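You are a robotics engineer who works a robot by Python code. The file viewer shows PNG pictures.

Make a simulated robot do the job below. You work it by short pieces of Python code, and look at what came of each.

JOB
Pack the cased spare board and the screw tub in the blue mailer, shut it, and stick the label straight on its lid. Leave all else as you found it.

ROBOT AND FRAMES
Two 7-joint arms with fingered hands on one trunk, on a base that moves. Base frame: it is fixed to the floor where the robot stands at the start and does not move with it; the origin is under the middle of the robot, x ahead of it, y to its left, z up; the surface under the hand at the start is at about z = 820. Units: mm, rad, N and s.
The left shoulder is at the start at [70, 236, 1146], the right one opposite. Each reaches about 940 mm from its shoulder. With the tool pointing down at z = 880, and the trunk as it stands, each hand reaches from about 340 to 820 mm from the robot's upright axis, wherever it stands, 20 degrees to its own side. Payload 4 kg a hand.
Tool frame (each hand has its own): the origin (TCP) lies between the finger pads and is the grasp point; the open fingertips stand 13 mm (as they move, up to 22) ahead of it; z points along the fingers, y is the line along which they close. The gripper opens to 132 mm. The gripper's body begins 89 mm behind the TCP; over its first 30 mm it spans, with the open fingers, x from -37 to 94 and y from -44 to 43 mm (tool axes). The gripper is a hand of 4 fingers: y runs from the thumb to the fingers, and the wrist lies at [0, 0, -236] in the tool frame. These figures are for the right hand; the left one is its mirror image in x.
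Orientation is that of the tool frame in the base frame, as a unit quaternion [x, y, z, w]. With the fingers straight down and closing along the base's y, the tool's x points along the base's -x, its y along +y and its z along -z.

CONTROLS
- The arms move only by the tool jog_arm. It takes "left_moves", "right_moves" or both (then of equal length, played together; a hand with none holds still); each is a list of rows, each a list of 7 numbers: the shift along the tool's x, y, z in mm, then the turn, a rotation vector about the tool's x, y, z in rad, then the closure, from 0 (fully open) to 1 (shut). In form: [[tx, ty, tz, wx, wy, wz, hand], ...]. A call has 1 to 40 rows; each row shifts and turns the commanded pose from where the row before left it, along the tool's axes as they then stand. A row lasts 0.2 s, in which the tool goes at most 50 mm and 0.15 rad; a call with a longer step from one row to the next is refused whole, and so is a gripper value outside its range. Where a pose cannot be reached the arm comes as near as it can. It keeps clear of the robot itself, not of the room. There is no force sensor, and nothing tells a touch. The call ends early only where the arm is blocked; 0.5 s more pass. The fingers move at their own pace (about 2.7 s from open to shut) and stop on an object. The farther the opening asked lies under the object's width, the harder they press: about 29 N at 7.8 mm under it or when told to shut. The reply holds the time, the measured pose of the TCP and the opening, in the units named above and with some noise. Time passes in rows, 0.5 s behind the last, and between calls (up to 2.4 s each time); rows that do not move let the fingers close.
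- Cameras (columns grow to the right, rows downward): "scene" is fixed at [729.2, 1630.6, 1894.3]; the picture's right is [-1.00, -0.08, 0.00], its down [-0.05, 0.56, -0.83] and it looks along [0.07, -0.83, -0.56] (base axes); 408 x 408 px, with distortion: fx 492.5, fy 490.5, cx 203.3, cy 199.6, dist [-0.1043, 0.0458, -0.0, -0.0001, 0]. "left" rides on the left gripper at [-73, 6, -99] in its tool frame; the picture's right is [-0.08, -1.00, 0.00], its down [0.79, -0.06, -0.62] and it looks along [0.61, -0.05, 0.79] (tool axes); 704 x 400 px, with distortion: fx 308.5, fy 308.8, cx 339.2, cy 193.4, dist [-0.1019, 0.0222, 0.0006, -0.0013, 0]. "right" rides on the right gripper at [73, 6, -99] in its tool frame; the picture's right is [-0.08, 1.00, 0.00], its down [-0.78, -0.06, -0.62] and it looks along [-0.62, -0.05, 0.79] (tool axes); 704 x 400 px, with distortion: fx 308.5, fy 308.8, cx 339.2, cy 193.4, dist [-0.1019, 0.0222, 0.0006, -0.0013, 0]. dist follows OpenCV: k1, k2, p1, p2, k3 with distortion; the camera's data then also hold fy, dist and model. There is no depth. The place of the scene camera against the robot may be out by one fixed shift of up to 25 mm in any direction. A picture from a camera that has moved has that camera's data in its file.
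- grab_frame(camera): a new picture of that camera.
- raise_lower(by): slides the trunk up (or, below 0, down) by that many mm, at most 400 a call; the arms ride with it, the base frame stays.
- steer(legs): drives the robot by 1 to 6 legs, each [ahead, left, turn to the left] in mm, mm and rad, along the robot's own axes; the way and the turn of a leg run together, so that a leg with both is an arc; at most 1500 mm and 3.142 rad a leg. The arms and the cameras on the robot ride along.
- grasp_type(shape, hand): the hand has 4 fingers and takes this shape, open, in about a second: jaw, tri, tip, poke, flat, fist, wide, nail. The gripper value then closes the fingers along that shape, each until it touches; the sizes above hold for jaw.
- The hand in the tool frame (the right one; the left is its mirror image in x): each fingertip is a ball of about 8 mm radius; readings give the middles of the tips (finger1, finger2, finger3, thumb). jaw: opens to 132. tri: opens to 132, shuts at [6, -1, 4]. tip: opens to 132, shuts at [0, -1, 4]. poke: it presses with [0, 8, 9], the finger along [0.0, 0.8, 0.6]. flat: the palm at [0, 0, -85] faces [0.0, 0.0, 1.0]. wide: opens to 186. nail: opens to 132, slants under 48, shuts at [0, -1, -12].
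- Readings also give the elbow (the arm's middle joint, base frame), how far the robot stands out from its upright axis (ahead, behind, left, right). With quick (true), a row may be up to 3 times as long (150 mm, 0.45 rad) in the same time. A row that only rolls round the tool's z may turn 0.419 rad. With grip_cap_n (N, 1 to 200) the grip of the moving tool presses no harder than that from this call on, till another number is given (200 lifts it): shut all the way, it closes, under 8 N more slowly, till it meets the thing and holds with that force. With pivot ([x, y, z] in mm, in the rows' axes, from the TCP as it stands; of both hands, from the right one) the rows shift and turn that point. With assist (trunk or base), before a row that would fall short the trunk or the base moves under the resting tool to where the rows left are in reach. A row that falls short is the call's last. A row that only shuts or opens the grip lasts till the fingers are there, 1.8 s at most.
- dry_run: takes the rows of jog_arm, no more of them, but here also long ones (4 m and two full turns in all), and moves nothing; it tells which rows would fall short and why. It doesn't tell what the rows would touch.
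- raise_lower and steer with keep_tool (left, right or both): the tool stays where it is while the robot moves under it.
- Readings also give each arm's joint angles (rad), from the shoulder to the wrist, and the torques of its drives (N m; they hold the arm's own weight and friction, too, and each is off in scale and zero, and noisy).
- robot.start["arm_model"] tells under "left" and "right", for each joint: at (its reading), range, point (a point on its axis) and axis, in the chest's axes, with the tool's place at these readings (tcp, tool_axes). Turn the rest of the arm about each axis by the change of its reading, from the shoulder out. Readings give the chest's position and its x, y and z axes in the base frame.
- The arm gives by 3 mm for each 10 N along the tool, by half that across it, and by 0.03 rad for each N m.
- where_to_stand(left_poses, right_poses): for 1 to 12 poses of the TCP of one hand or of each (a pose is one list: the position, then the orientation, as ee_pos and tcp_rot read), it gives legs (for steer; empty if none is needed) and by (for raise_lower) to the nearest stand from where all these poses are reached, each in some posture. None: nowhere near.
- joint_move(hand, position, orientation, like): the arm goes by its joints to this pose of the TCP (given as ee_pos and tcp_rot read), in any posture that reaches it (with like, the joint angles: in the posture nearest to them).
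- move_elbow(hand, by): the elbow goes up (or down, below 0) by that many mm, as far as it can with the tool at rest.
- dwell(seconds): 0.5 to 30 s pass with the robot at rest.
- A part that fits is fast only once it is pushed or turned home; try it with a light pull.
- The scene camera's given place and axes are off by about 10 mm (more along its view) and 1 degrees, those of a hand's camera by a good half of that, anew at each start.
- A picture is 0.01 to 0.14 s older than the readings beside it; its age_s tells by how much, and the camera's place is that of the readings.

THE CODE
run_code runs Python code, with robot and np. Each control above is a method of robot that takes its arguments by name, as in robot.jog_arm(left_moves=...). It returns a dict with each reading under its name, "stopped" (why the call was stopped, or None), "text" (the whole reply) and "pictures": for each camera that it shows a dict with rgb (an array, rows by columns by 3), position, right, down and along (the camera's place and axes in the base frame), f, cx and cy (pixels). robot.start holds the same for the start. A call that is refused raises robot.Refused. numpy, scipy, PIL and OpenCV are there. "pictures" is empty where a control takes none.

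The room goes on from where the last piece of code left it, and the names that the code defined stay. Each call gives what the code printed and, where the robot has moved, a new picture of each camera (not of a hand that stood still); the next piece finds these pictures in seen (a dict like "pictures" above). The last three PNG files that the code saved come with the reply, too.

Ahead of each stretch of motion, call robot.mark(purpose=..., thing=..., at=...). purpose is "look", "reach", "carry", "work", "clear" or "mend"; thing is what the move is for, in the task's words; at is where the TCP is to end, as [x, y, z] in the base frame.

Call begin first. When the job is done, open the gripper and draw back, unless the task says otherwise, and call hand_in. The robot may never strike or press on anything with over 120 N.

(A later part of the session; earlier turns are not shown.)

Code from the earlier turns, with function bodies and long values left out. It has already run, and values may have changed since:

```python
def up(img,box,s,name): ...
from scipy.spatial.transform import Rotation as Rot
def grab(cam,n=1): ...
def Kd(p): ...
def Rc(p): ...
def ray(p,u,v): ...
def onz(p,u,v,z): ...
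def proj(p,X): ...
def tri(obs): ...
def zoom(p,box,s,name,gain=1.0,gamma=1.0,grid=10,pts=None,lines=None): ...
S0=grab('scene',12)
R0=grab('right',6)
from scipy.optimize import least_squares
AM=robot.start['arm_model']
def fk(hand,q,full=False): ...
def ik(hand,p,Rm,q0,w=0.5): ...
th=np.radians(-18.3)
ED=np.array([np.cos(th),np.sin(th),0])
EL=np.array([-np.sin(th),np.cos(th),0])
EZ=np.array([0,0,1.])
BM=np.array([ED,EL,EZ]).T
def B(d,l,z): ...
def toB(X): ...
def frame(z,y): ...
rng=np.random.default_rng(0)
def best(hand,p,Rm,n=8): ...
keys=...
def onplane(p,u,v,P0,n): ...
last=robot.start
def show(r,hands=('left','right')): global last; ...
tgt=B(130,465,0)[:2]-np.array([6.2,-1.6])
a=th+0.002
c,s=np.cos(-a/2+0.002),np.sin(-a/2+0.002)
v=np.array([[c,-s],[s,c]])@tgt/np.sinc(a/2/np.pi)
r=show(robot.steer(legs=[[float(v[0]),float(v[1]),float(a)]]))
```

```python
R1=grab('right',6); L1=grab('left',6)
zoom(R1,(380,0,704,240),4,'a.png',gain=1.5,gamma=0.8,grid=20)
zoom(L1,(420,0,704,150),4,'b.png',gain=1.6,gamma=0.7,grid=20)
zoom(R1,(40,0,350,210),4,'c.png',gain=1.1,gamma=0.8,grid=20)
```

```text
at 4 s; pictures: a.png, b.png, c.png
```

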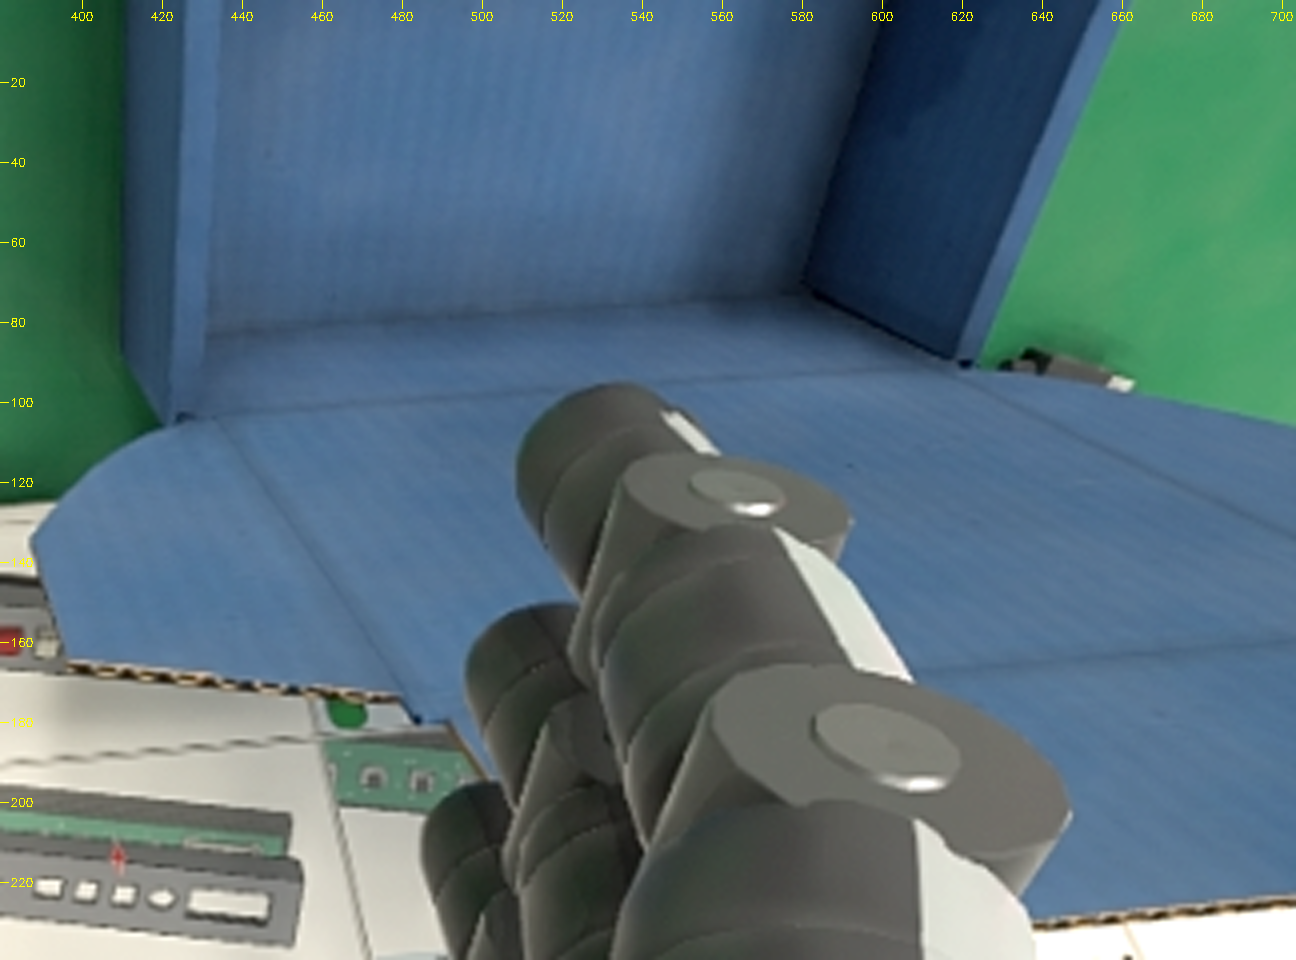

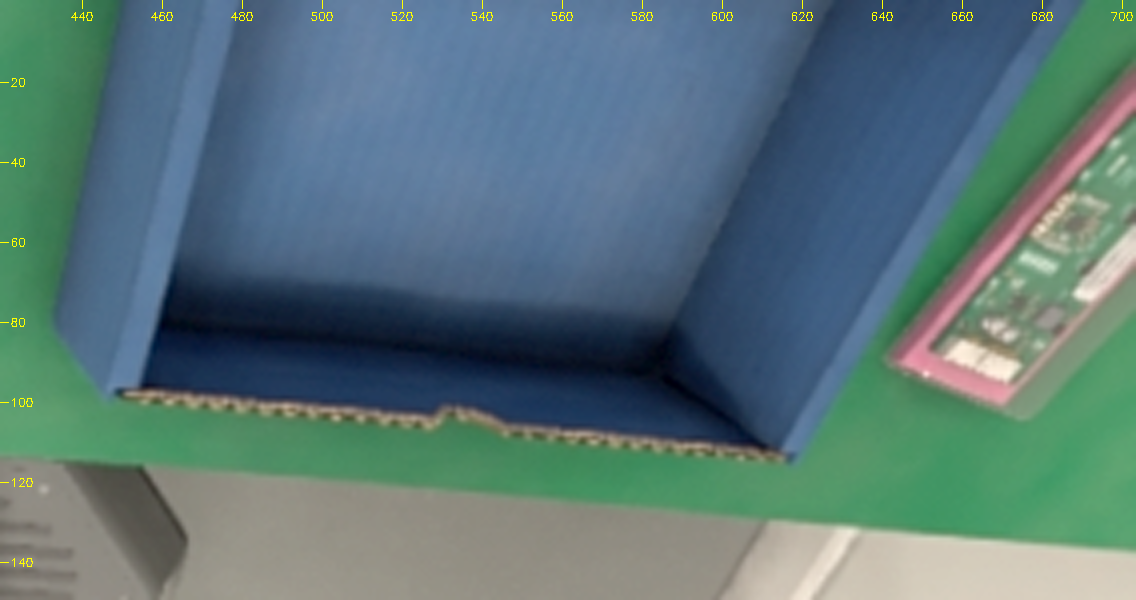

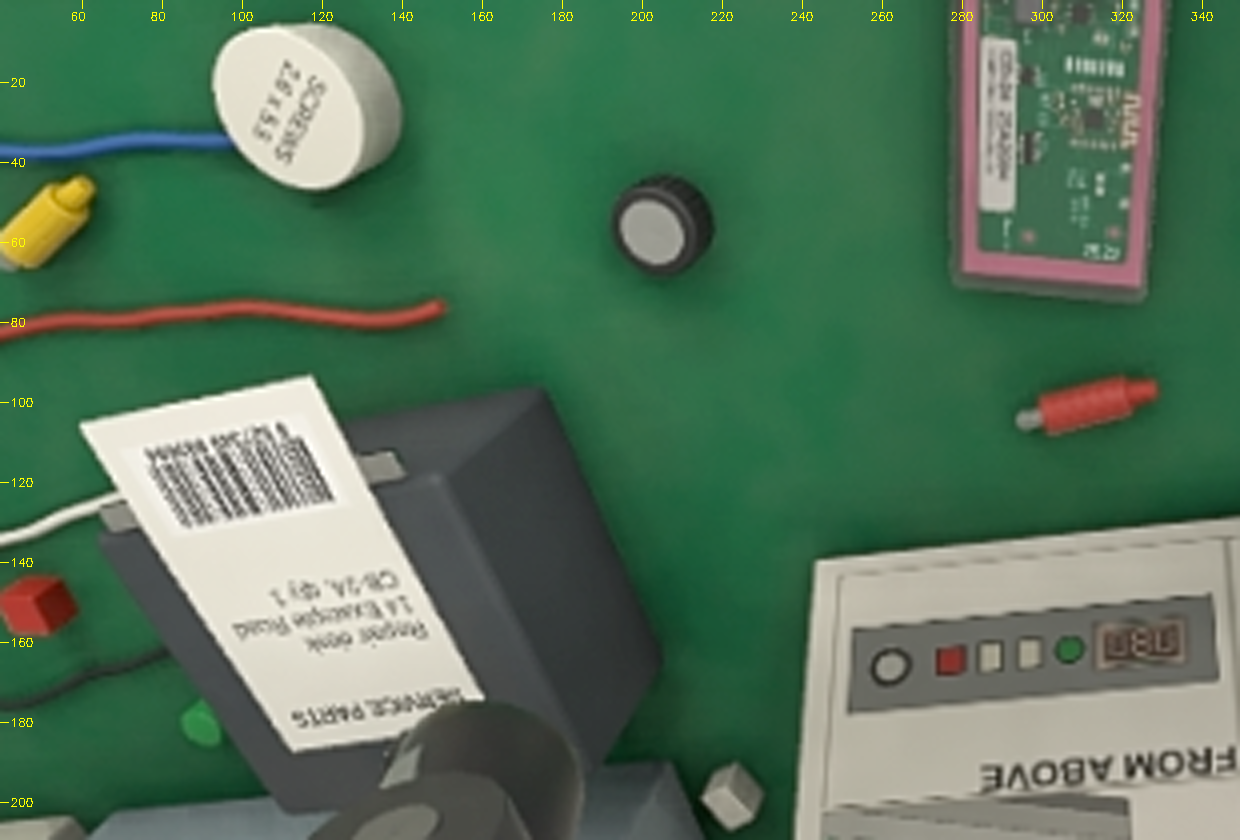

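```python
def T(name,obs):
    X,e=tri(obs); print(name,toB(X),e); return toB(X)
T('tub top',[(R0,333.3,117.3),(R1,111.5,26)])
T('knob top',[(R0,400.2,171),(R1,202.3,57.2)])
T('label FL',[(R0,327.5,197.5),(R1,117.5,93.2)])
T('label FR',[(R0,248.3,185.7),(R1,59.5,105.3)])
T('label BL',[(R0,311.3,272.3),(R1,161.5,176)])
T('label BR',[(R0,246.2,264.2),(R1,112.7,187.5)])
T('disp front left bottom',[(R0,340,184.5),(R1,175.5,96.5)])
T('disp front left top',[(R0,341,223.5),(R1,149.5,118)])
T('red wire end',[(R0,330,162.7),(R1,150.5,76.5)])
T('plug',[(R0,447,224.5),(R1,296.5,104)])
T('case pink BR',[(R0,455,195),(R1,280,67.3)])
T('card corner',[(R0,379,235.5),(R1,243.5,139.7)])
T('box BL inner top',[(R0,679,287),(R1,619,89)])
T('box BL inner bot',[(R0,645,253),(R1,580.5,71)])
T('box FR top',[(R0,650,180.5),(L1,617,114.5)])
for n,(u,v,z) in dict(cFL=(641.5,89.5,832),cFR=(674,104,832),FLtop=(446,98.5,882),FLbot=(433,80,820),FRtop=(618.5,114.5,882),FRinbot=(585,92,822),e1=(425,114,820),e2=(700,137,820)).items(): print('L',n,toB(onz(L1,u,v,z)))
for n,(u,v,z) in dict(cBR=(278,71,832),cBL=(325.5,74.5,832),cR=(277.5,0,832),cL=(331.5,0,832),BRtop=(422.5,104,882),BRbot=(410,88,820),BLtop=(624,90,882),Rtop=(426,0,882),Rtopi=(434,0,882),Ltop=(660,0,882),Ltopi=(654,0,882),hingeR=(433.5,103.5,882),hingeL=(614,91,882)).items(): print('R',n,toB(onz(R1,u,v,z)))
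```

```text
tub top [673.1  16.3 850.9] [0.6, 0.6]
knob top [721.2 104.7 843.1] [0.7, 0.7]
label FL [733.1  25.  900.9] [1.2, 1.2]
label FR [736.3 -50.1 902.2] [1.5, 1.5]
label BL [840.7  30.5 906. ] [0.3, 0.3]
label BR [850.8 -45.9 903.9] [1.7, 1.7]
disp front left bottom [767.1  45.8 828.4] [1.4, 1.4]
disp front left top [766.   46.5 898.1] [1.4, 1.4]
red wire end [736.3  26.4 833.5] [1.4, 1.4]
plug [794.4 202.7 831.5] [0.8, 0.8]
case pink BR [746.4 190.5 830.1] [1.0, 1.0]
card corner [838.4 119.5 829.9] [1.4, 1.4]
box BL inner top [780.  574.7 892.3] [0.6, 0.6]
box BL inner bot [779.5 571.3 826.5] [0.5, 0.5]
box FR top [636.3 348.9 892. ] [0.3, 0.3]
L cFL [655.4 270.5 832. ]
L cFR [640.  202.5 832. ]
L FLtop [632.2 574.7 882. ]
L FLbot [634.3 575.4 820. ]
L FRtop [633.3 336.1 882. ]
L FRinbot [639.9 347.7 822. ]
L e1 [584.6 575.7 820. ]
L e2 [587.1  95.9 820. ]
R cBR [751.  187.1 832. ]
R cBL [761.  244.1 832. ]
R cR [674.7 201.9 832. ]
R cL [680.7 260.2 832. ]
R BRtop [788.3 352.7 882. ]
R BRbot [791.  350.2 820. ]
R BLtop [785.1 591.4 882. ]
R Rtop [683.6 350.8 882. ]
R Rtopi [684.1 358.5 882. ]
R Ltop [693.8 587.1 882. ]
R Ltopi [693.4 580.9 882. ]
R hingeR [788.6 365.2 882. ]
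R hingeL [785.7 579.2 882. ]
at 4 s; pictures: none, as the robot has not moved
```

```python
from scipy.spatial.transform import Slerp
from scipy.interpolate import PchipInterpolator
def pose(h,r=None):
    r=r or last
    return toB(r[h+'_ee_pos']),BM.T@Rot.from_quat(r[h+'_tcp_rot']).as_matrix()
CMD={h:[*pose(h),0.0] for h in('left','right')}
def sync(h): CMD[h][0],CMD[h][1]=pose(h)
def path(h,wps,v=40,w=0.12,n=None,start=None,ease=True):
    """wps: list of (p,R,c) in bench axes; smooth through them; returns list of poses"""
    s0=start or CMD[h]
    Ps=[np.array(s0[0],float)];Rs=[s0[1]];Cs=[s0[2]]
    for p,Rm,c in wps:
        Ps.append(Ps[-1] if p is None else np.array(p,float));Rs.append(Rs[-1] if Rm is None else Rm);Cs.append(Cs[-1] if c is None else c)
    Ps=np.array(Ps);RR=Rot.from_matrix(np.array(Rs))
    seg=[max(np.linalg.norm(Ps[i+1]-Ps[i])/v,(RR[i].inv()*RR[i+1]).magnitude()/w,abs(Cs[i+1]-Cs[i])/0.075,1e-2) for i in range(len(Ps)-1)]
    s=np.r_[0,np.cumsum(seg)]
    fp=PchipInterpolator(s,Ps) ; fr=Slerp(s,RR)
    N=n or int(np.ceil(s[-1]+(1.5 if ease else 0)))
    while True:
        vel=np.ones(N)
        if ease and N>=4: vel[0]=vel[-1]=0.4; vel[1]=vel[-2]=0.85
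        t=np.clip(np.cumsum(vel)/vel.sum()*s[-1],0,s[-1])
        out=[(fp(x),fr(x).as_matrix(),float(np.interp(x,s,Cs))) for x in t]
        rw=np.array(rows(s0,out))
        if n or (np.linalg.norm(rw[:,:3],axis=1).max()<49 and np.linalg.norm(rw[:,3:6],axis=1).max()<0.148): return out
        N+=1
def rows(s0,seq):
    p,Rm=s0[0],s0[1];out=[]
    for p2,R2,c in seq:
        out.append([*map(float,Rm.T@(p2-p)),*map(float,Rot.from_matrix(Rm.T@R2).as_rotvec()),float(np.clip(c,0,1))]);p,Rm=p2,R2
    return out
def prep(L=None,R=None):
    kw={};N=max(len(L or []),len(R or []))
    for h,sq in(('left',L),('right',R)):
        if sq:
            sq=list(sq)+[sq[-1]]*(N-len(sq)); kw[h+'_moves']=rows(CMD[h],sq)
    return kw
def dry(L=None,R=None):
    r=robot.dry_run(**prep(L,R)); print(r['text'][:900]); return r
def go(L=None,R=None,**k):
    r=robot.jog_arm(**prep(L,R),**k)
    hs=[h for h,sq in(('left',L),('right',R)) if sq]
    show(r,hs)
    for h,sq in(('left',L),('right',R)):
        if sq:
            CMD[h]=[np.array(sq[-1][0]),sq[-1][1],sq[-1][2]]
            p,Rm=pose(h); print('   err',p-CMD[h][0],np.round(1000*Rot.from_matrix(Rm@CMD[h][1].T).as_rotvec()),'mrad; rows',len(sq))
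            if r['stopped']: sync(h)
    if r['stopped']: print(r['text'][-700:])
    return r
def mark(purpose,thing,p): robot.mark(purpose=purpose,thing=thing,at=[float(x) for x in B(*p)])
def gapc(g): return 1-g/132
def Rz(deg): return Rot.from_euler('z',deg,degrees=True).as_matrix()
DOWN=frame([0,0,-1],[0,1,0])
sq=path('right',[((700,229,915),Rz(-11)@DOWN,gapc(92))])
dry(R=sq)
mark('reach','cased spare board',(700,229,832))
r=go(R=sq)
print(r['right_fingertips'])
R2=grab('right',6)
```

```text
every row is in reach
right fingertips at the last pose, as now bent (base frame): [[750.0, 72.0, 911.0], [771.0, 61.0, 911.0], [791.0, 50.0, 911.0], [697.0, -69.0, 911.0]]
t 6.7 stopped None
right B [697.7 227.1 915.4] gap 90.2 jaw z [0.002, 0.004, -1.0] y [0.193, 0.981, 0.004]
   q [1.983, 0.564, -2.211, 1.655, -1.124, 0.307, 1.229] elbowB [ 485.3   54.5 1327.9] tq [15.94, -0.36, 6.68, -1.38, -0.13, -0.05, 0.02]
   err [-2.3 -1.9  0.4] [ 4. -2. -2.] mrad; rows 7
[[22.7, 54.0, 5.2], [-0.1, 53.7, 4.7], [-23.2, 53.7, 4.9], [0.0, -56.2, 3.5]]
at 7 s; pictures: scene, right
```

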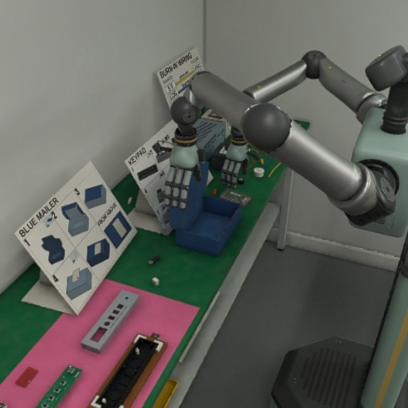

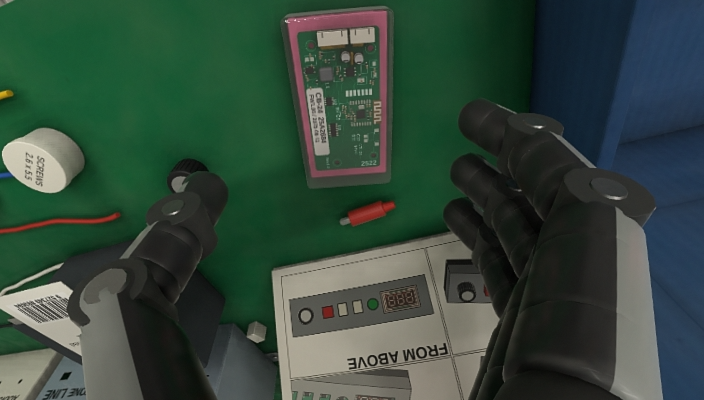

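```python
zoom(R2,(260,0,420,240),5,'a.png',gain=1.3,gamma=0.8,grid=10)
zoom(R2,(0,80,300,360),4,'b.png',gain=1.3,gamma=0.8,grid=20)
zoom(R1,(265,0,345,125),9,'c.png',gain=1.2,gamma=0.8,grid=10)
```

```text
at 7 s; pictures: a.png, b.png, c.png
```

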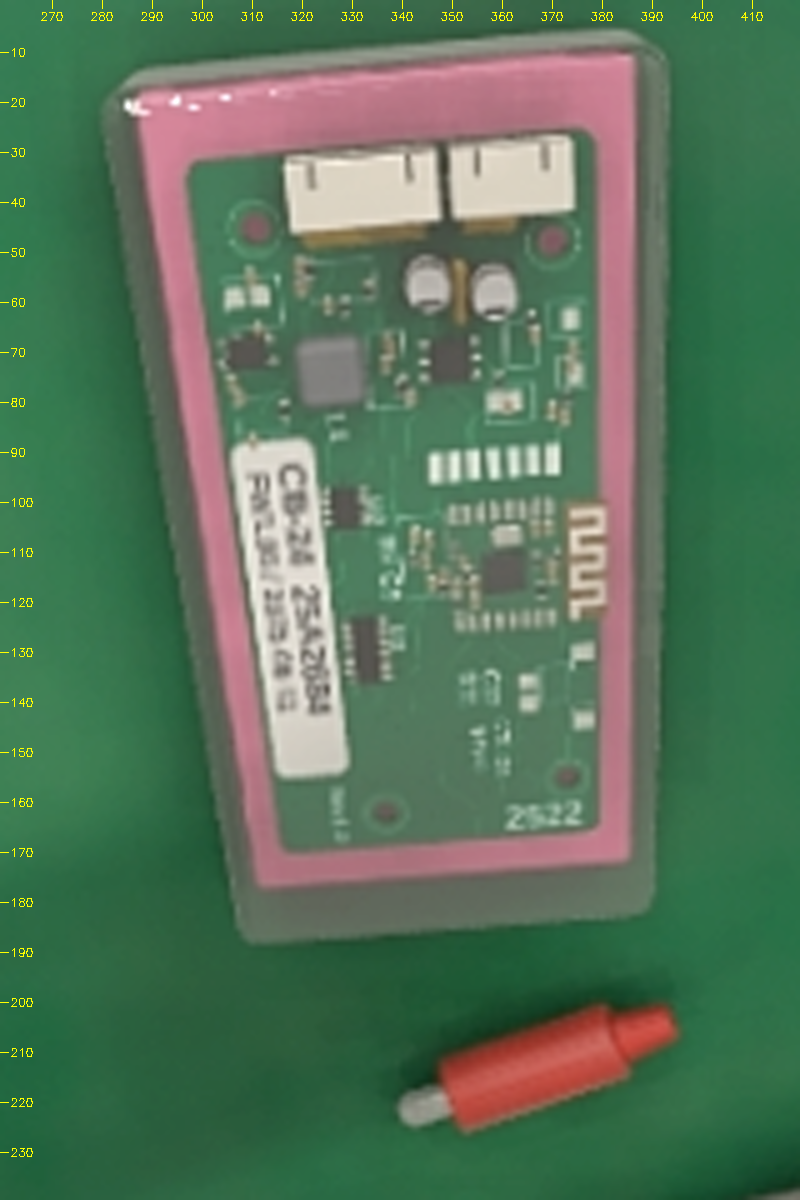

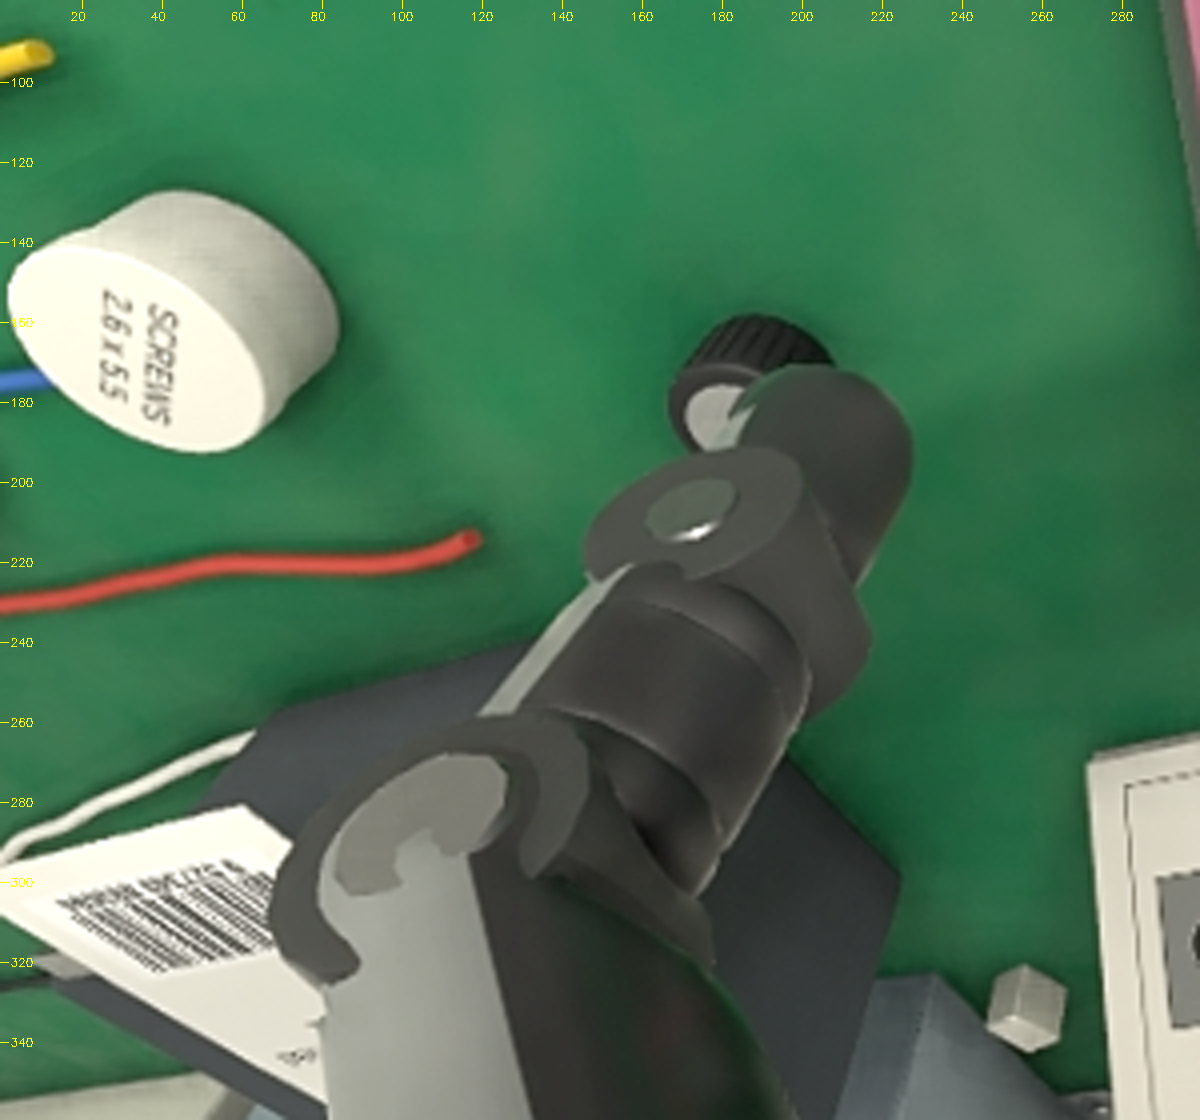

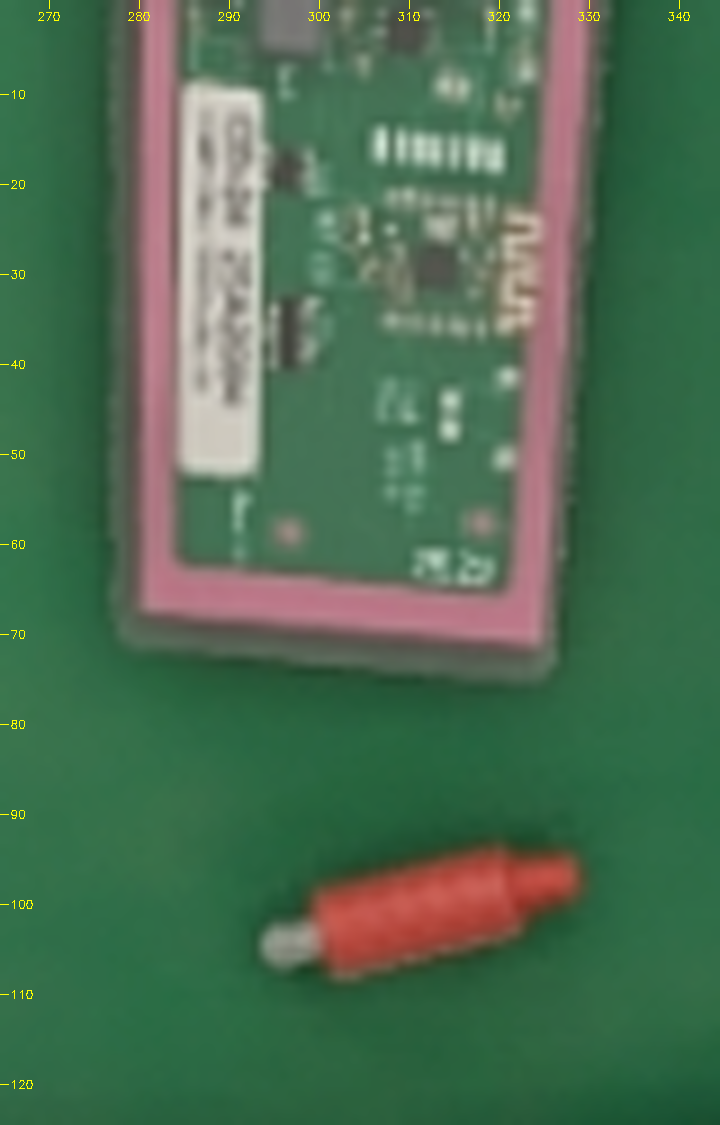

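```python
PIC={'R0':(R0,'right'),'R1':(R1,'right'),'R2':(R2,'right'),'L1':(L1,'left'),'S0':(S0,'scene')}
OBS={
'tub':{'R0':(333.3,117.3),'R1':(111.5,26),'R2':(33,167),'S0':(258.8,169.7)},
'knob':{'R0':(400.2,171),'R1':(202.3,57.2),'S0':(240.6,179)},
'labFL':{'R0':(327.5,197.5),'R1':(117.5,93.2),'R2':(60.5,280.7),'S0':(244.8,157.8)},
'labFR':{'R0':(248.3,185.7),'R1':(59.5,105.3),'S0':(250.3,148.7)},
'labBL':{'R0':(311.3,272.3),'S0':(218.6,152.3)},
'labBR':{'R0':(246.2,264.2),'R1':(112.7,187.5),'S0':(224.3,144.3)},
'dispFLb':{'R0':(340,184.5),'R1':(175.5,96.5),'S0':(235.3,172.5)},
'dispBLb':{'R1':(205.3,164.5),'R2':(224.8,299),'S0':(211.7,168.5)},
'wire':{'R0':(330,162.7),'R1':(150.5,76.5),'R2':(118,214)},
'plug':{'R0':(447.5,224.5),'R1':(296.3,104.3),'R2':(343,221)},
'pinkBR':{'R0':(455,195),'R1':(280,67.5),'R2':(311,177)},
'pinkBL':{'R1':(324.7,71.2),'R2':(385.6,171.6)},
'hole1':{'R0':(474,194.7),'R1':(296.7,58.6),'R2':(337,162)},
'hole2':{'R1':(318,57.5),'R2':(373,155)},
'chip':{'R1':(313,29),'R2':(360,113.8),'L1':(689,55)},
'pinkFL':{'R2':(386.5,10.3),'L1':(644,88)},
'pinkFR':{'R2':(287.3,17.5),'L1':(671,100.5),'R0':(511,129)},
'caseBR':{'R1':(277.5,71),'R2':(308,188.7)},
'caseBL':{'R1':(325.7,75.3),'R2':(390.3,182)},
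'card':{'R0':(379,235.5),'R1':(243.5,139.7),'R2':(271.5,269.5)},
'cube':{'R1':(222.5,198.5),'R2':(256,331.5)},
'inBLt':{'R0':(679,287),'R1':(619,89)},
'inBLb':{'R0':(645,253),'R1':(580.5,71)},
'FRt':{'R0':(650,180.5),'L1':(617,114.5),'S0':(240.6,203.3)},
'FLt':{'L1':(446.5,98.5),'S0':(218,239.5)},
'FLb':{'L1':(433,80),'S0':(217.5,256)},
'BLt':{'R1':(623.5,90),'S0':(175.7,228.5)},
'flapRtip':{'R1':(395.5,165.5),'S0':(208.5,161.3)},
}
FLAT=['dispFLb','dispBLb','FLb','card']
MNT={c:np.zeros(6) for c in('right','left','scene')}
def corr(p,cam,m=None,e=None):
    m=MNT[cam] if m is None else m
    R0_=Rc(p); R1_=Rot.from_rotvec(m[3:]).as_matrix()@R0_; pos=np.array(p['position'])+R0_.T@m[:3]
    if e is not None: R1_=R1_@Rot.from_rotvec(e[3:]).as_matrix(); pos=pos+e[:3]
    q=dict(p);q.update(position=pos,right=R1_[0],down=R1_[1],along=R1_[2]);return q
def BA(verbose=True):
    global PT,PE,ZB
    names=list(OBS);pics=list(PIC);cams=list(MNT)
    X0=[tri([(corr(*PIC[k]),*uv) for k,uv in OBS[n].items()])[0] for n in names]
    x0=np.r_[np.concatenate([MNT[c] for c in cams]),np.zeros(6*len(pics)),820,np.ravel(X0)]
    def unp(x): return x[:18].reshape(3,6),x[18:18+6*len(pics)].reshape(-1,6),x[18+6*len(pics)],x[19+6*len(pics):].reshape(-1,3)
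    idx={k:[i for i,n in enumerate(names) if k in OBS[n]] for k in pics}
    uv={k:np.array([OBS[names[i]][k] for i in idx[k]]) for k in pics}
    def f(x,det=False):
        m,e,zb,X=unp(x);res=[]
        for j,k in enumerate(pics):
            if not idx[k]: continue
            p,c=PIC[k];q=corr(p,c,m[cams.index(c)],e[j]);d=proj(q,X[idx[k]])-uv[k]
            if det: print(k,'rms',np.sqrt((d**2).mean()).round(2),[(names[i],dd.round(1).tolist()) for i,dd in zip(idx[k],d) if np.abs(dd).max()>1.5])
            res.append(d.ravel()/0.7)
            res.append(e[j]/([2,2,.7,.002,.002,.003] if k=='R0' else [.6,.6,.6,.002,.002,.002]))
        for j,c in enumerate(cams): res.append(m[j]/([15,15,20,.015,.015,.015] if c=='scene' else [4,4,5,.008,.008,.008]))
        res.append([(X[names.index(n),2]-zb)/1.5 for n in FLAT]);res.append([(zb-820)/5])
        return np.concatenate(res)
    s=least_squares(f,x0,loss='soft_l1',x_scale='jac',max_nfev=40)
    m,e,ZB,X=unp(s.x)
    for j,c in enumerate(cams): MNT[c]=m[j]
    PT={n:toB(X[i]) for i,n in enumerate(names)};PE=dict(zip(pics,e))
    if verbose:
        f(s.x,True);print('zb',ZB)
        for c in cams: print(c,MNT[c][:3],1000*MNT[c][3:])
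        for n in names: print(n,PT[n])
BA()
```

```text
R0 rms 0.26 []
R1 rms 0.18 []
R2 rms 0.17 []
L1 rms 0.32 []
S0 rms 0.29 []
zb 822.4900875782146
right [ 0.  -1.   3.2] [ -3.7  -7.8 -11.7]
left [-3.8  0.9  0. ] [-1.1  4.4  6. ]
scene [ 1.1 -4.5 20.2] [-6.3  0.6  1.8]
tub [672.6  20.  843. ]
knob [721.1 109.2 837.3]
labFL [733.3  28.2 894. ]
labFR [736.  -47.8 894.3]
labBL [849.2  33.5 894.9]
labBR [850.7 -43.7 896.1]
dispFLb [766.5  49.9 822.2]
dispBLb [873.   53.5 822.4]
wire [735.9  30.3 826.1]
plug [793.5 206.8 828.6]
pinkBR [746.5 195.3 826.5]
pinkBL [756.9 248.3 827. ]
hole1 [737.9 217.4 829.4]
hole2 [739.5 242.5 829.2]
chip [707.5 241.1 829.7]
pinkFL [656.  268.7 823.6]
pinkFR [644.6 216.5 826.6]
caseBR [747.2 193.7 839.1]
caseBL [758.9 249.7 837.7]
card [838.9 123.6 823.6]
cube [933.3  62.8 830.2]
inBLt [780.2 576.  895.5]
inBLb [779.8 574.2 829.5]
FRt [636.8 355.8 890.5]
FLt [634.8 583.6 890.2]
FLb [634.7 583.1 822.1]
BLt [783.1 585.8 891.9]
flapRtip [ 784.6  305.6 1006.7]
at 7 s; pictures: none, as the robot has not moved
```

```python
Rg=Rz(-11.6)@DOWN
mark('reach','cased spare board',(701,233,837))
sq=path('right',[((702.5,234.5,860),Rg,gapc(80)),((702.5,234.5,837),Rg,gapc(78))],v=28)
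sq+= [(sq[-1][0],Rg,gapc(46))]*2
r=go(R=sq,grip_cap_n=15)
print(r['right_fingertips'])
```

```text
t 9.7 stopped None
right B [701.2 233.  836.2] gap 45.6 jaw z [-0.0, 0.004, -1.0] y [0.201, 0.98, 0.004]
   q [1.817, 0.525, -2.222, 1.574, -1.037, 0.209, 1.225] elbowB [ 504.5   66.  1282. ] tq [16.35, -0.27, 6.48, -1.34, 0.04, -0.05, -0.04]
   err [-1.3 -1.5 -0.8] [ 4.  0. -0.] mrad; rows 7
[[23.4, 30.0, 4.8], [-0.4, 29.9, 4.8], [-23.4, 30.7, 5.5], [0.0, -31.6, 3.6]]
at 10 s; pictures: scene, right
```

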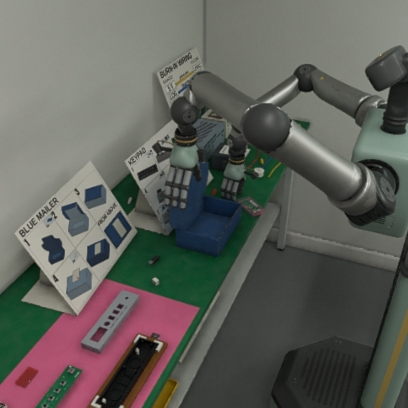

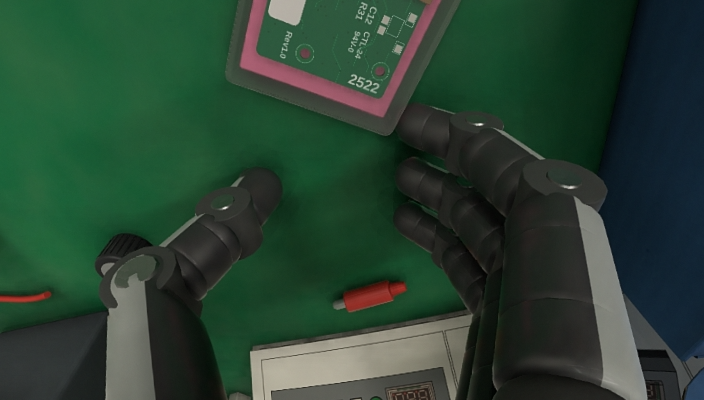

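```python
R3=grab('right',6);S3=grab('scene',12);L3=grab('left',6)
zoom(R3,(200,0,520,260),4,'a.png',gain=1.5,gamma=0.8,grid=20)
zoom(S3,(205,150,295,240),10,'b.png',gain=1.5,gamma=0.8)
zoom(L3,(590,40,704,200),7,'c.png',gain=1.3,gamma=0.8,grid=10)
print(r['text'])
```

```text
t: 9.7
left_ee_pos: [870.9, 453.4, 1139.5]
left_tcp_rot: [0.167, 0.986, 0.0, -0.001]
left_finger_gap: 131.8
left_shape: jaw
left_fingertips: [[-23.0, 73.8, 5.2], [0.5, 73.8, 5.1], [22.6, 74.7, 4.7], [-0.6, -75.5, 4.0]]
left_joint angles: [2.409, 0.565, -2.196, 1.592, -1.464, 0.675, -2.302]
left_joint torques: [20.03, -3.2, 5.9, -5.8, -0.27, 0.1, -0.16]
left_elbow: [674.7, 676.1, 1444.2]
right_ee_pos: [738.9, 1.0, 836.2]
right_tcp_rot: [0.258, 0.966, 0.002, 0.0]
right_finger_gap: 45.6
right_shape: jaw
right_fingertips: [[23.4, 30.0, 4.8], [-0.4, 29.9, 4.8], [-23.4, 30.7, 5.5], [0.0, -31.6, 3.6]]
right_joint angles: [1.817, 0.525, -2.222, 1.574, -1.037, 0.209, 1.225]
right_joint torques: [16.35, -0.27, 6.48, -1.34, 0.04, -0.05, -0.04]
right_elbow: [499.7, -95.7, 1282.0]
right joints allow a turn about the tool's z of: [1.92, -4.363]
trunk travel left (down, up): [-705.0, 235.0]
robot x, y, heading: [268.6, 393.0, -0.335]
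stands out: [649.0, 288.0, 485.0, 472.0]
chest position: [274.7, 391.1, 1225.7]
chest axes: [[0.9445, -0.3284, -0.004], [0.3284, 0.9445, -0.0001], [0.0038, -0.0012, 1.0]]
at 10 s; pictures: a.png, b.png, c.png
```

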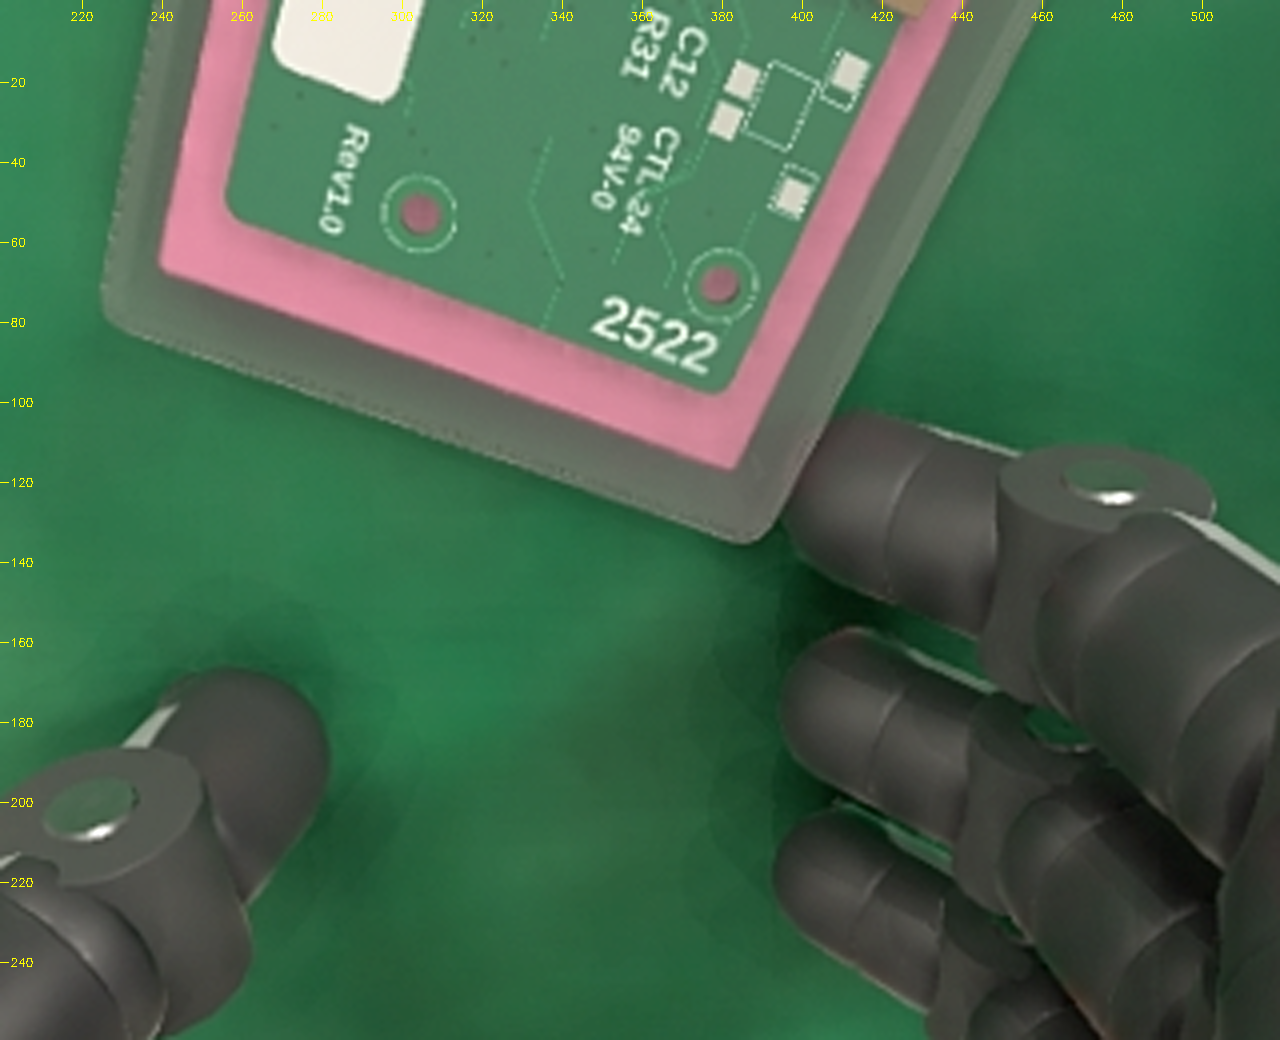

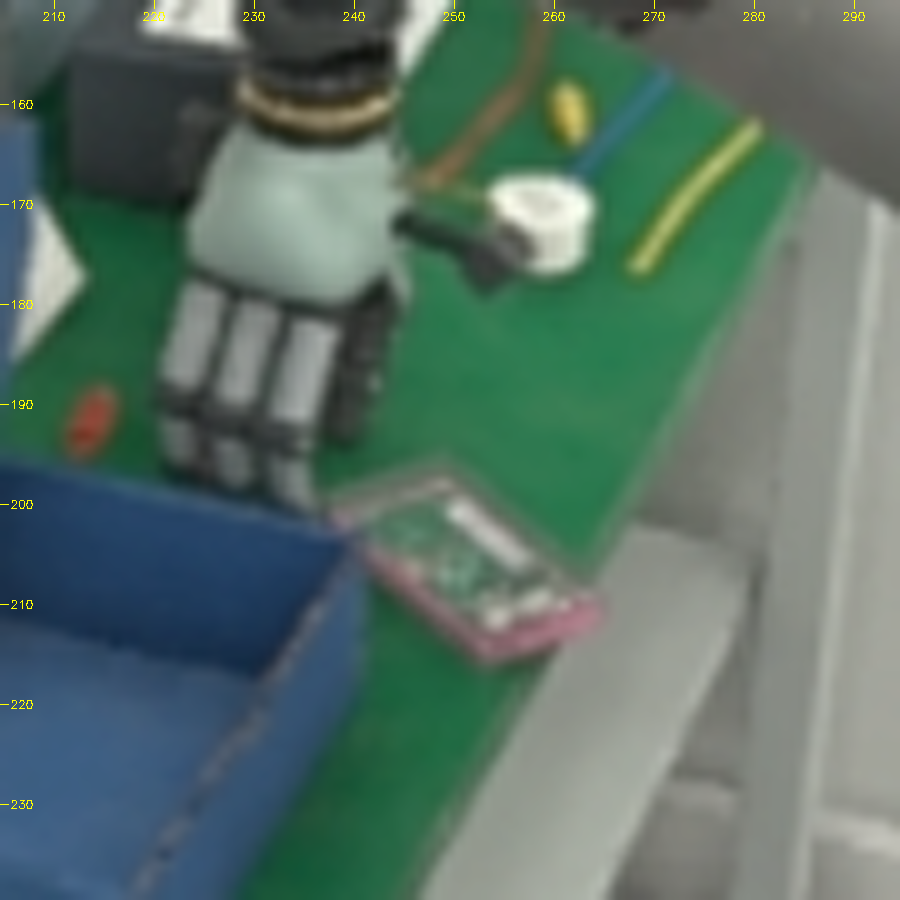

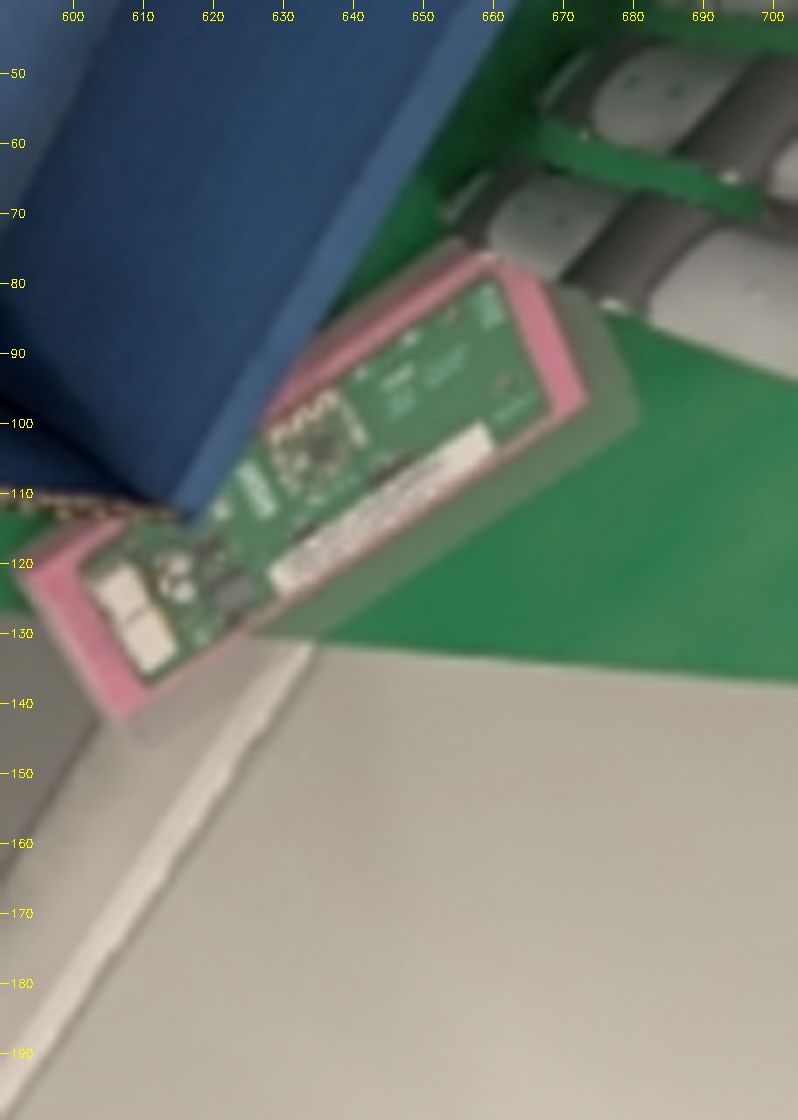

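```python
PIC.update(R3=(R3,'right'),L3=(L3,'left'))
OBS.update({'n_pinkBR':{'R3':(239.5,66.3),'L3':(673.3,96.5)},'n_pinkBL':{'R3':(383,116.7),'L3':(662,74)},
'n_hole1':{'R3':(304.5,53),'L3':(661.8,94.3)},'n_hole2':{'R3':(379.5,70.3),'L3':(654,84.5)}})
OBS['plug']['R3']=(339,305)
OBS['card']['R3']=(250,349)
OBS['wire']['R3']=(49,295)
OBS['FRt']['L3']=(616.5,114.3)
BA()
c3=corr(R3,'right');cl=corr(L3,'left')
for n,uv in dict(pFL=(594,121.5),pFR=(607.5,142.5)).items(): print(n,toB(onz(cl,*uv,826)))
for n,uv in dict(BR=(225,80),BL=(388,137),R=(237,0),L=(459,0)).items(): print(n,toB(onz(c3,*uv,838)))
p,Rm=pose('right')
tips=[B(*(p+Rm@np.array(t))) for t in last['right_fingertips']]
print(proj(c3,tips),proj(R3,tips),proj(cl,tips))
```

```text
R0 rms 0.31 []
R1 rms 0.17 []
R2 rms 0.23 []
L1 rms 0.31 []
S0 rms 0.3 []
R3 rms 0.17 []
L3 rms 0.54 []
zb 821.8535912366976
right [-0.5 -0.9  3.9] [ -4.7  -8.7 -10.8]
left [-3.7  1.3 -0.5] [-2.1  5.8  4.2]
scene [ 1.1 -4.7 21.1] [-6.   0.7  2.5]
tub [673.1  19.7 842.4]
knob [721.5 108.9 836.6]
labFL [733.8  27.9 893.4]
labFR [736.6 -48.  893.7]
labBL [849.6  33.4 894.1]
labBR [851.2 -43.8 895.3]
dispFLb [766.9  49.6 821.5]
dispBLb [873.4  53.5 821.7]
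wire [736.3  30.1 825.6]
plug [794.7 206.8 826.6]
pinkBR [746.8 195.  825.8]
pinkBL [757.2 248.  826.2]
hole1 [738.2 217.1 828.6]
hole2 [739.8 242.2 828.4]
chip [707.6 240.7 829.6]
pinkFL [656.  268.2 823.5]
pinkFR [644.7 216.  826.4]
caseBR [747.6 193.4 838.3]
caseBL [759.2 249.4 837. ]
card [839.  123.3 823.1]
cube [933.9  62.7 829.2]
inBLt [780.5 576.5 894.2]
inBLb [779.9 574.6 828.2]
FRt [637.1 355.  890. ]
FLt [635.  583.3 889.7]
FLb [635.  582.9 821.5]
BLt [783.1 585.6 891.4]
flapRtip [ 784.9  305.3 1006. ]
n_pinkBR [650.1 213.9 825. ]
n_pinkBL [680.9 256.8 827.9]
n_hole1 [652.2 236.8 827. ]
n_hole2 [664.6 259.  826.9]
pFL [601.2 319.3 826. ]
pFR [569.1 275.1 826. ]
BR [650.2 212.6 838. ]
BL [684.  256.6 838. ]
R [631.5 225.9 838. ]
L [648.  283.7 838. ]
[[414.2 122. ]
 [410.2 176.7]
 [408.5 217.6]
 [258.5 188.8]] [[413.9 121.4]
 [409.8 174.4]
 [408.  214.4]
 [262.6 184.7]] [[660.6  71.5]
 [675.4  54.1]
 [690.3  35.6]
 [708.4  68.4]]
at 10 s; pictures: none, as the robot has not moved
```

```python
Rg=Rz(-37.6)@DOWN
mark('mend','cased spare board',(630,263.5,837))
sq=path('right',[((702.5,235,866),None,gapc(66)),((634,263,868),Rg,gapc(80)),((631.5,265,850),Rg,gapc(80))],v=28,w=0.11)
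r=go(R=sq)
R4=grab('right',4);c4=corr(R4,'right')
cor=np.array([(650.1,213.9,826),(680.9,256.8,826),(601.2,319.3,826),(569.1,275.1,826),(650.1,213.9,826)])
zoom(R4,(150,0,560,300),3,'a.png',gain=1.3,gamma=0.8,grid=20,pts=proj(c4,cor@BM.T))
```

```text
t 12.0 stopped None
right B [631.7 264.2 849.1] gap 78.0 jaw z [-0.0, -0.002, -1.0] y [0.611, 0.792, -0.002]
   q [1.815, 0.6, -2.108, 1.862, -1.133, 0.079, 1.868] elbowB [ 491.2   44.3 1283.6] tq [15.25, 0.23, 6.95, -0.08, -0.01, -0.1, 0.03]
   err [ 0.2 -0.8 -0.9] [-2.  0. -1.] mrad; rows 9
at 12 s; pictures: scene, right, a.png
```

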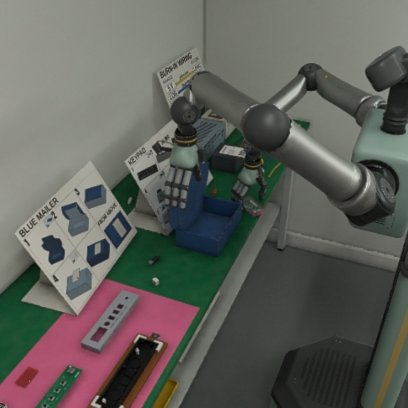

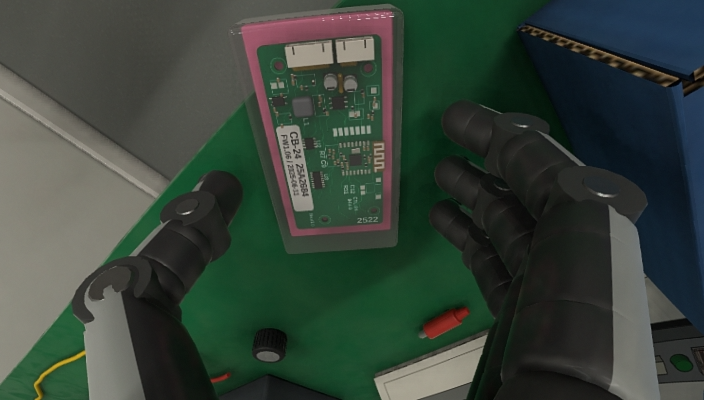

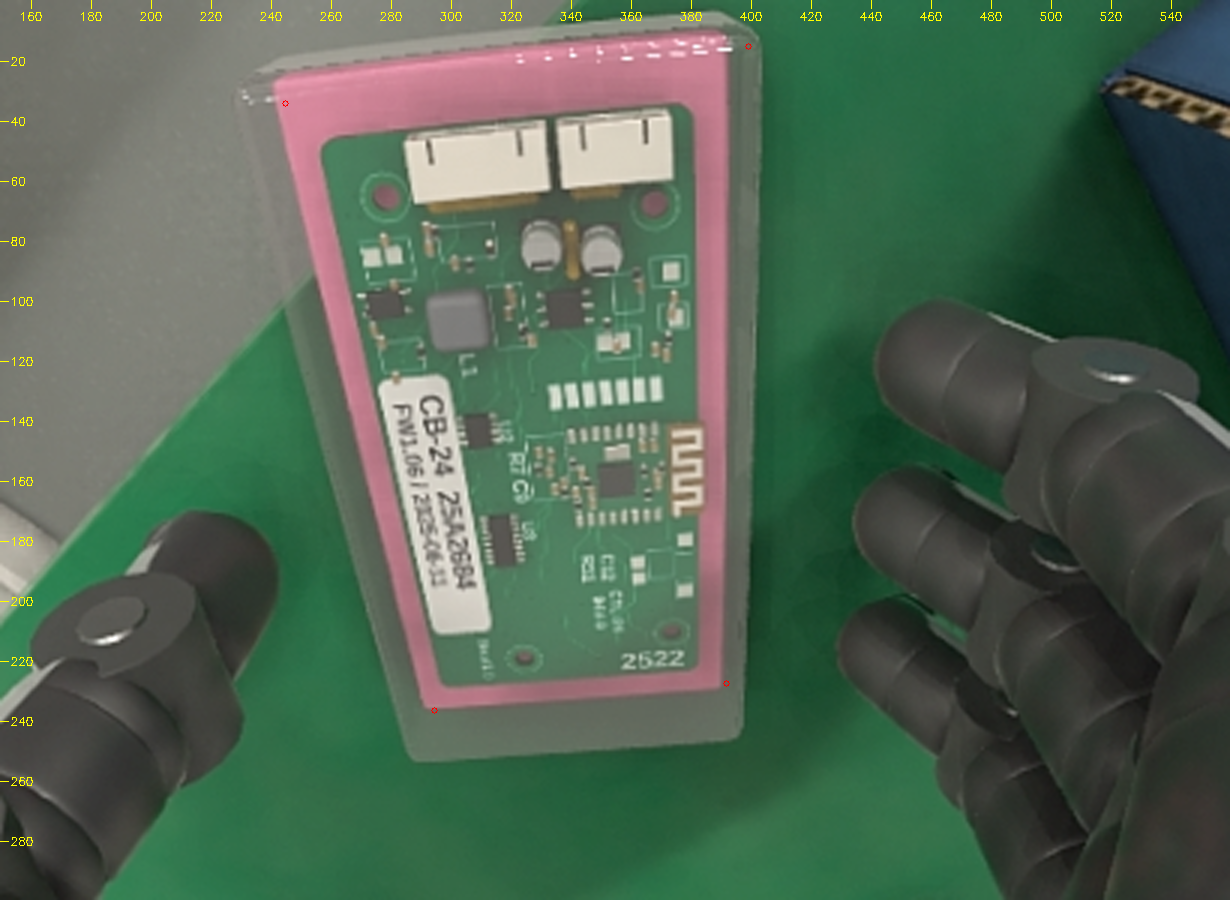

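```python
PIC.update(R4=(R4,'right'))
OBS['n_pinkBR']['R4']=(291.3,235.5);OBS['n_pinkBL']['R4']=(390.3,228.7);OBS['n_hole1']['R4']=(324.3,218.5);OBS['n_hole2']['R4']=(373.2,210)
OBS['n_caseBR']={'R3':(225,80.5),'R4':(286,253.3)};OBS['n_caseBL']={'R3':(388,137),'R4':(397,246)}
OBS['knob']['R4']=(267.3,356.5)
BA(False)
p,Rm=pose('right')
print(ZB)
for n in PT:
    if n.startswith('n_'): print(n,PT[n],Rm.T@(PT[n]-p))
c4=corr(R4,'right')
for uv in[(228,31),(403,11)]: print(Rm.T@(toB(onz(c4,*uv,838))-p))
```

```text
821.9370305961895
n_pinkBR [648.1 215.1 825.4] [-42.9 -28.8  23.8]
n_pinkBL [679.8 258.2 826.4] [-41.7  24.7  22.7]
n_hole1 [650.2 238.  827. ] [-30.7  -9.4  22.2]
n_hole2 [662.5 260.3 827.4] [-26.7  15.8  21.7]
n_caseBR [648.7 212.6 836.2] [-44.9 -30.4  12.9]
n_caseBL [683.5 258.  836.1] [-44.8  26.7  13. ]
[ 61.5 -30.5  11.1]
[62.5 25.1 11. ]
at 12 s; pictures: none, as the robot has not moved
```

```python
p0=CMD['right'][0].copy(); p1=p0+Rg@np.array([3,-0.7,0]); p1[2]=835.8
mark('mend','cased spare board',p1)
sq=[(p0*0.4+p1*0.6,Rg,gapc(75)),(p1,Rg,gapc(69)),(p1,Rg,gapc(64)),(p1,Rg,gapc(59)),(p1,Rg,gapc(54)),(p1,Rg,gapc(49))]
r=go(R=sq,grip_cap_n=6)
print(r['right_fingertips'])
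```

```text
t 14.4 stopped None
right B [627.8 266.3 836.4] gap 54.3 jaw z [0.0, 0.0, -1.0] y [0.609, 0.793, 0.0]
   q [1.785, 0.595, -2.114, 1.859, -1.117, 0.052, 1.868] elbowB [ 495.8   45.8 1273. ] tq [15.54, -0.33, 6.55, -0.26, -0.1, 0.03, -0.02]
   err [-0.9  0.   0.6] [0. 0. 2.] mrad; rows 6
[[22.5, 36.2, 5.5], [0.2, 36.5, 5.1], [-22.8, 35.6, 5.0], [0.3, -35.9, 3.0]]
at 14 s; pictures: scene, right
```

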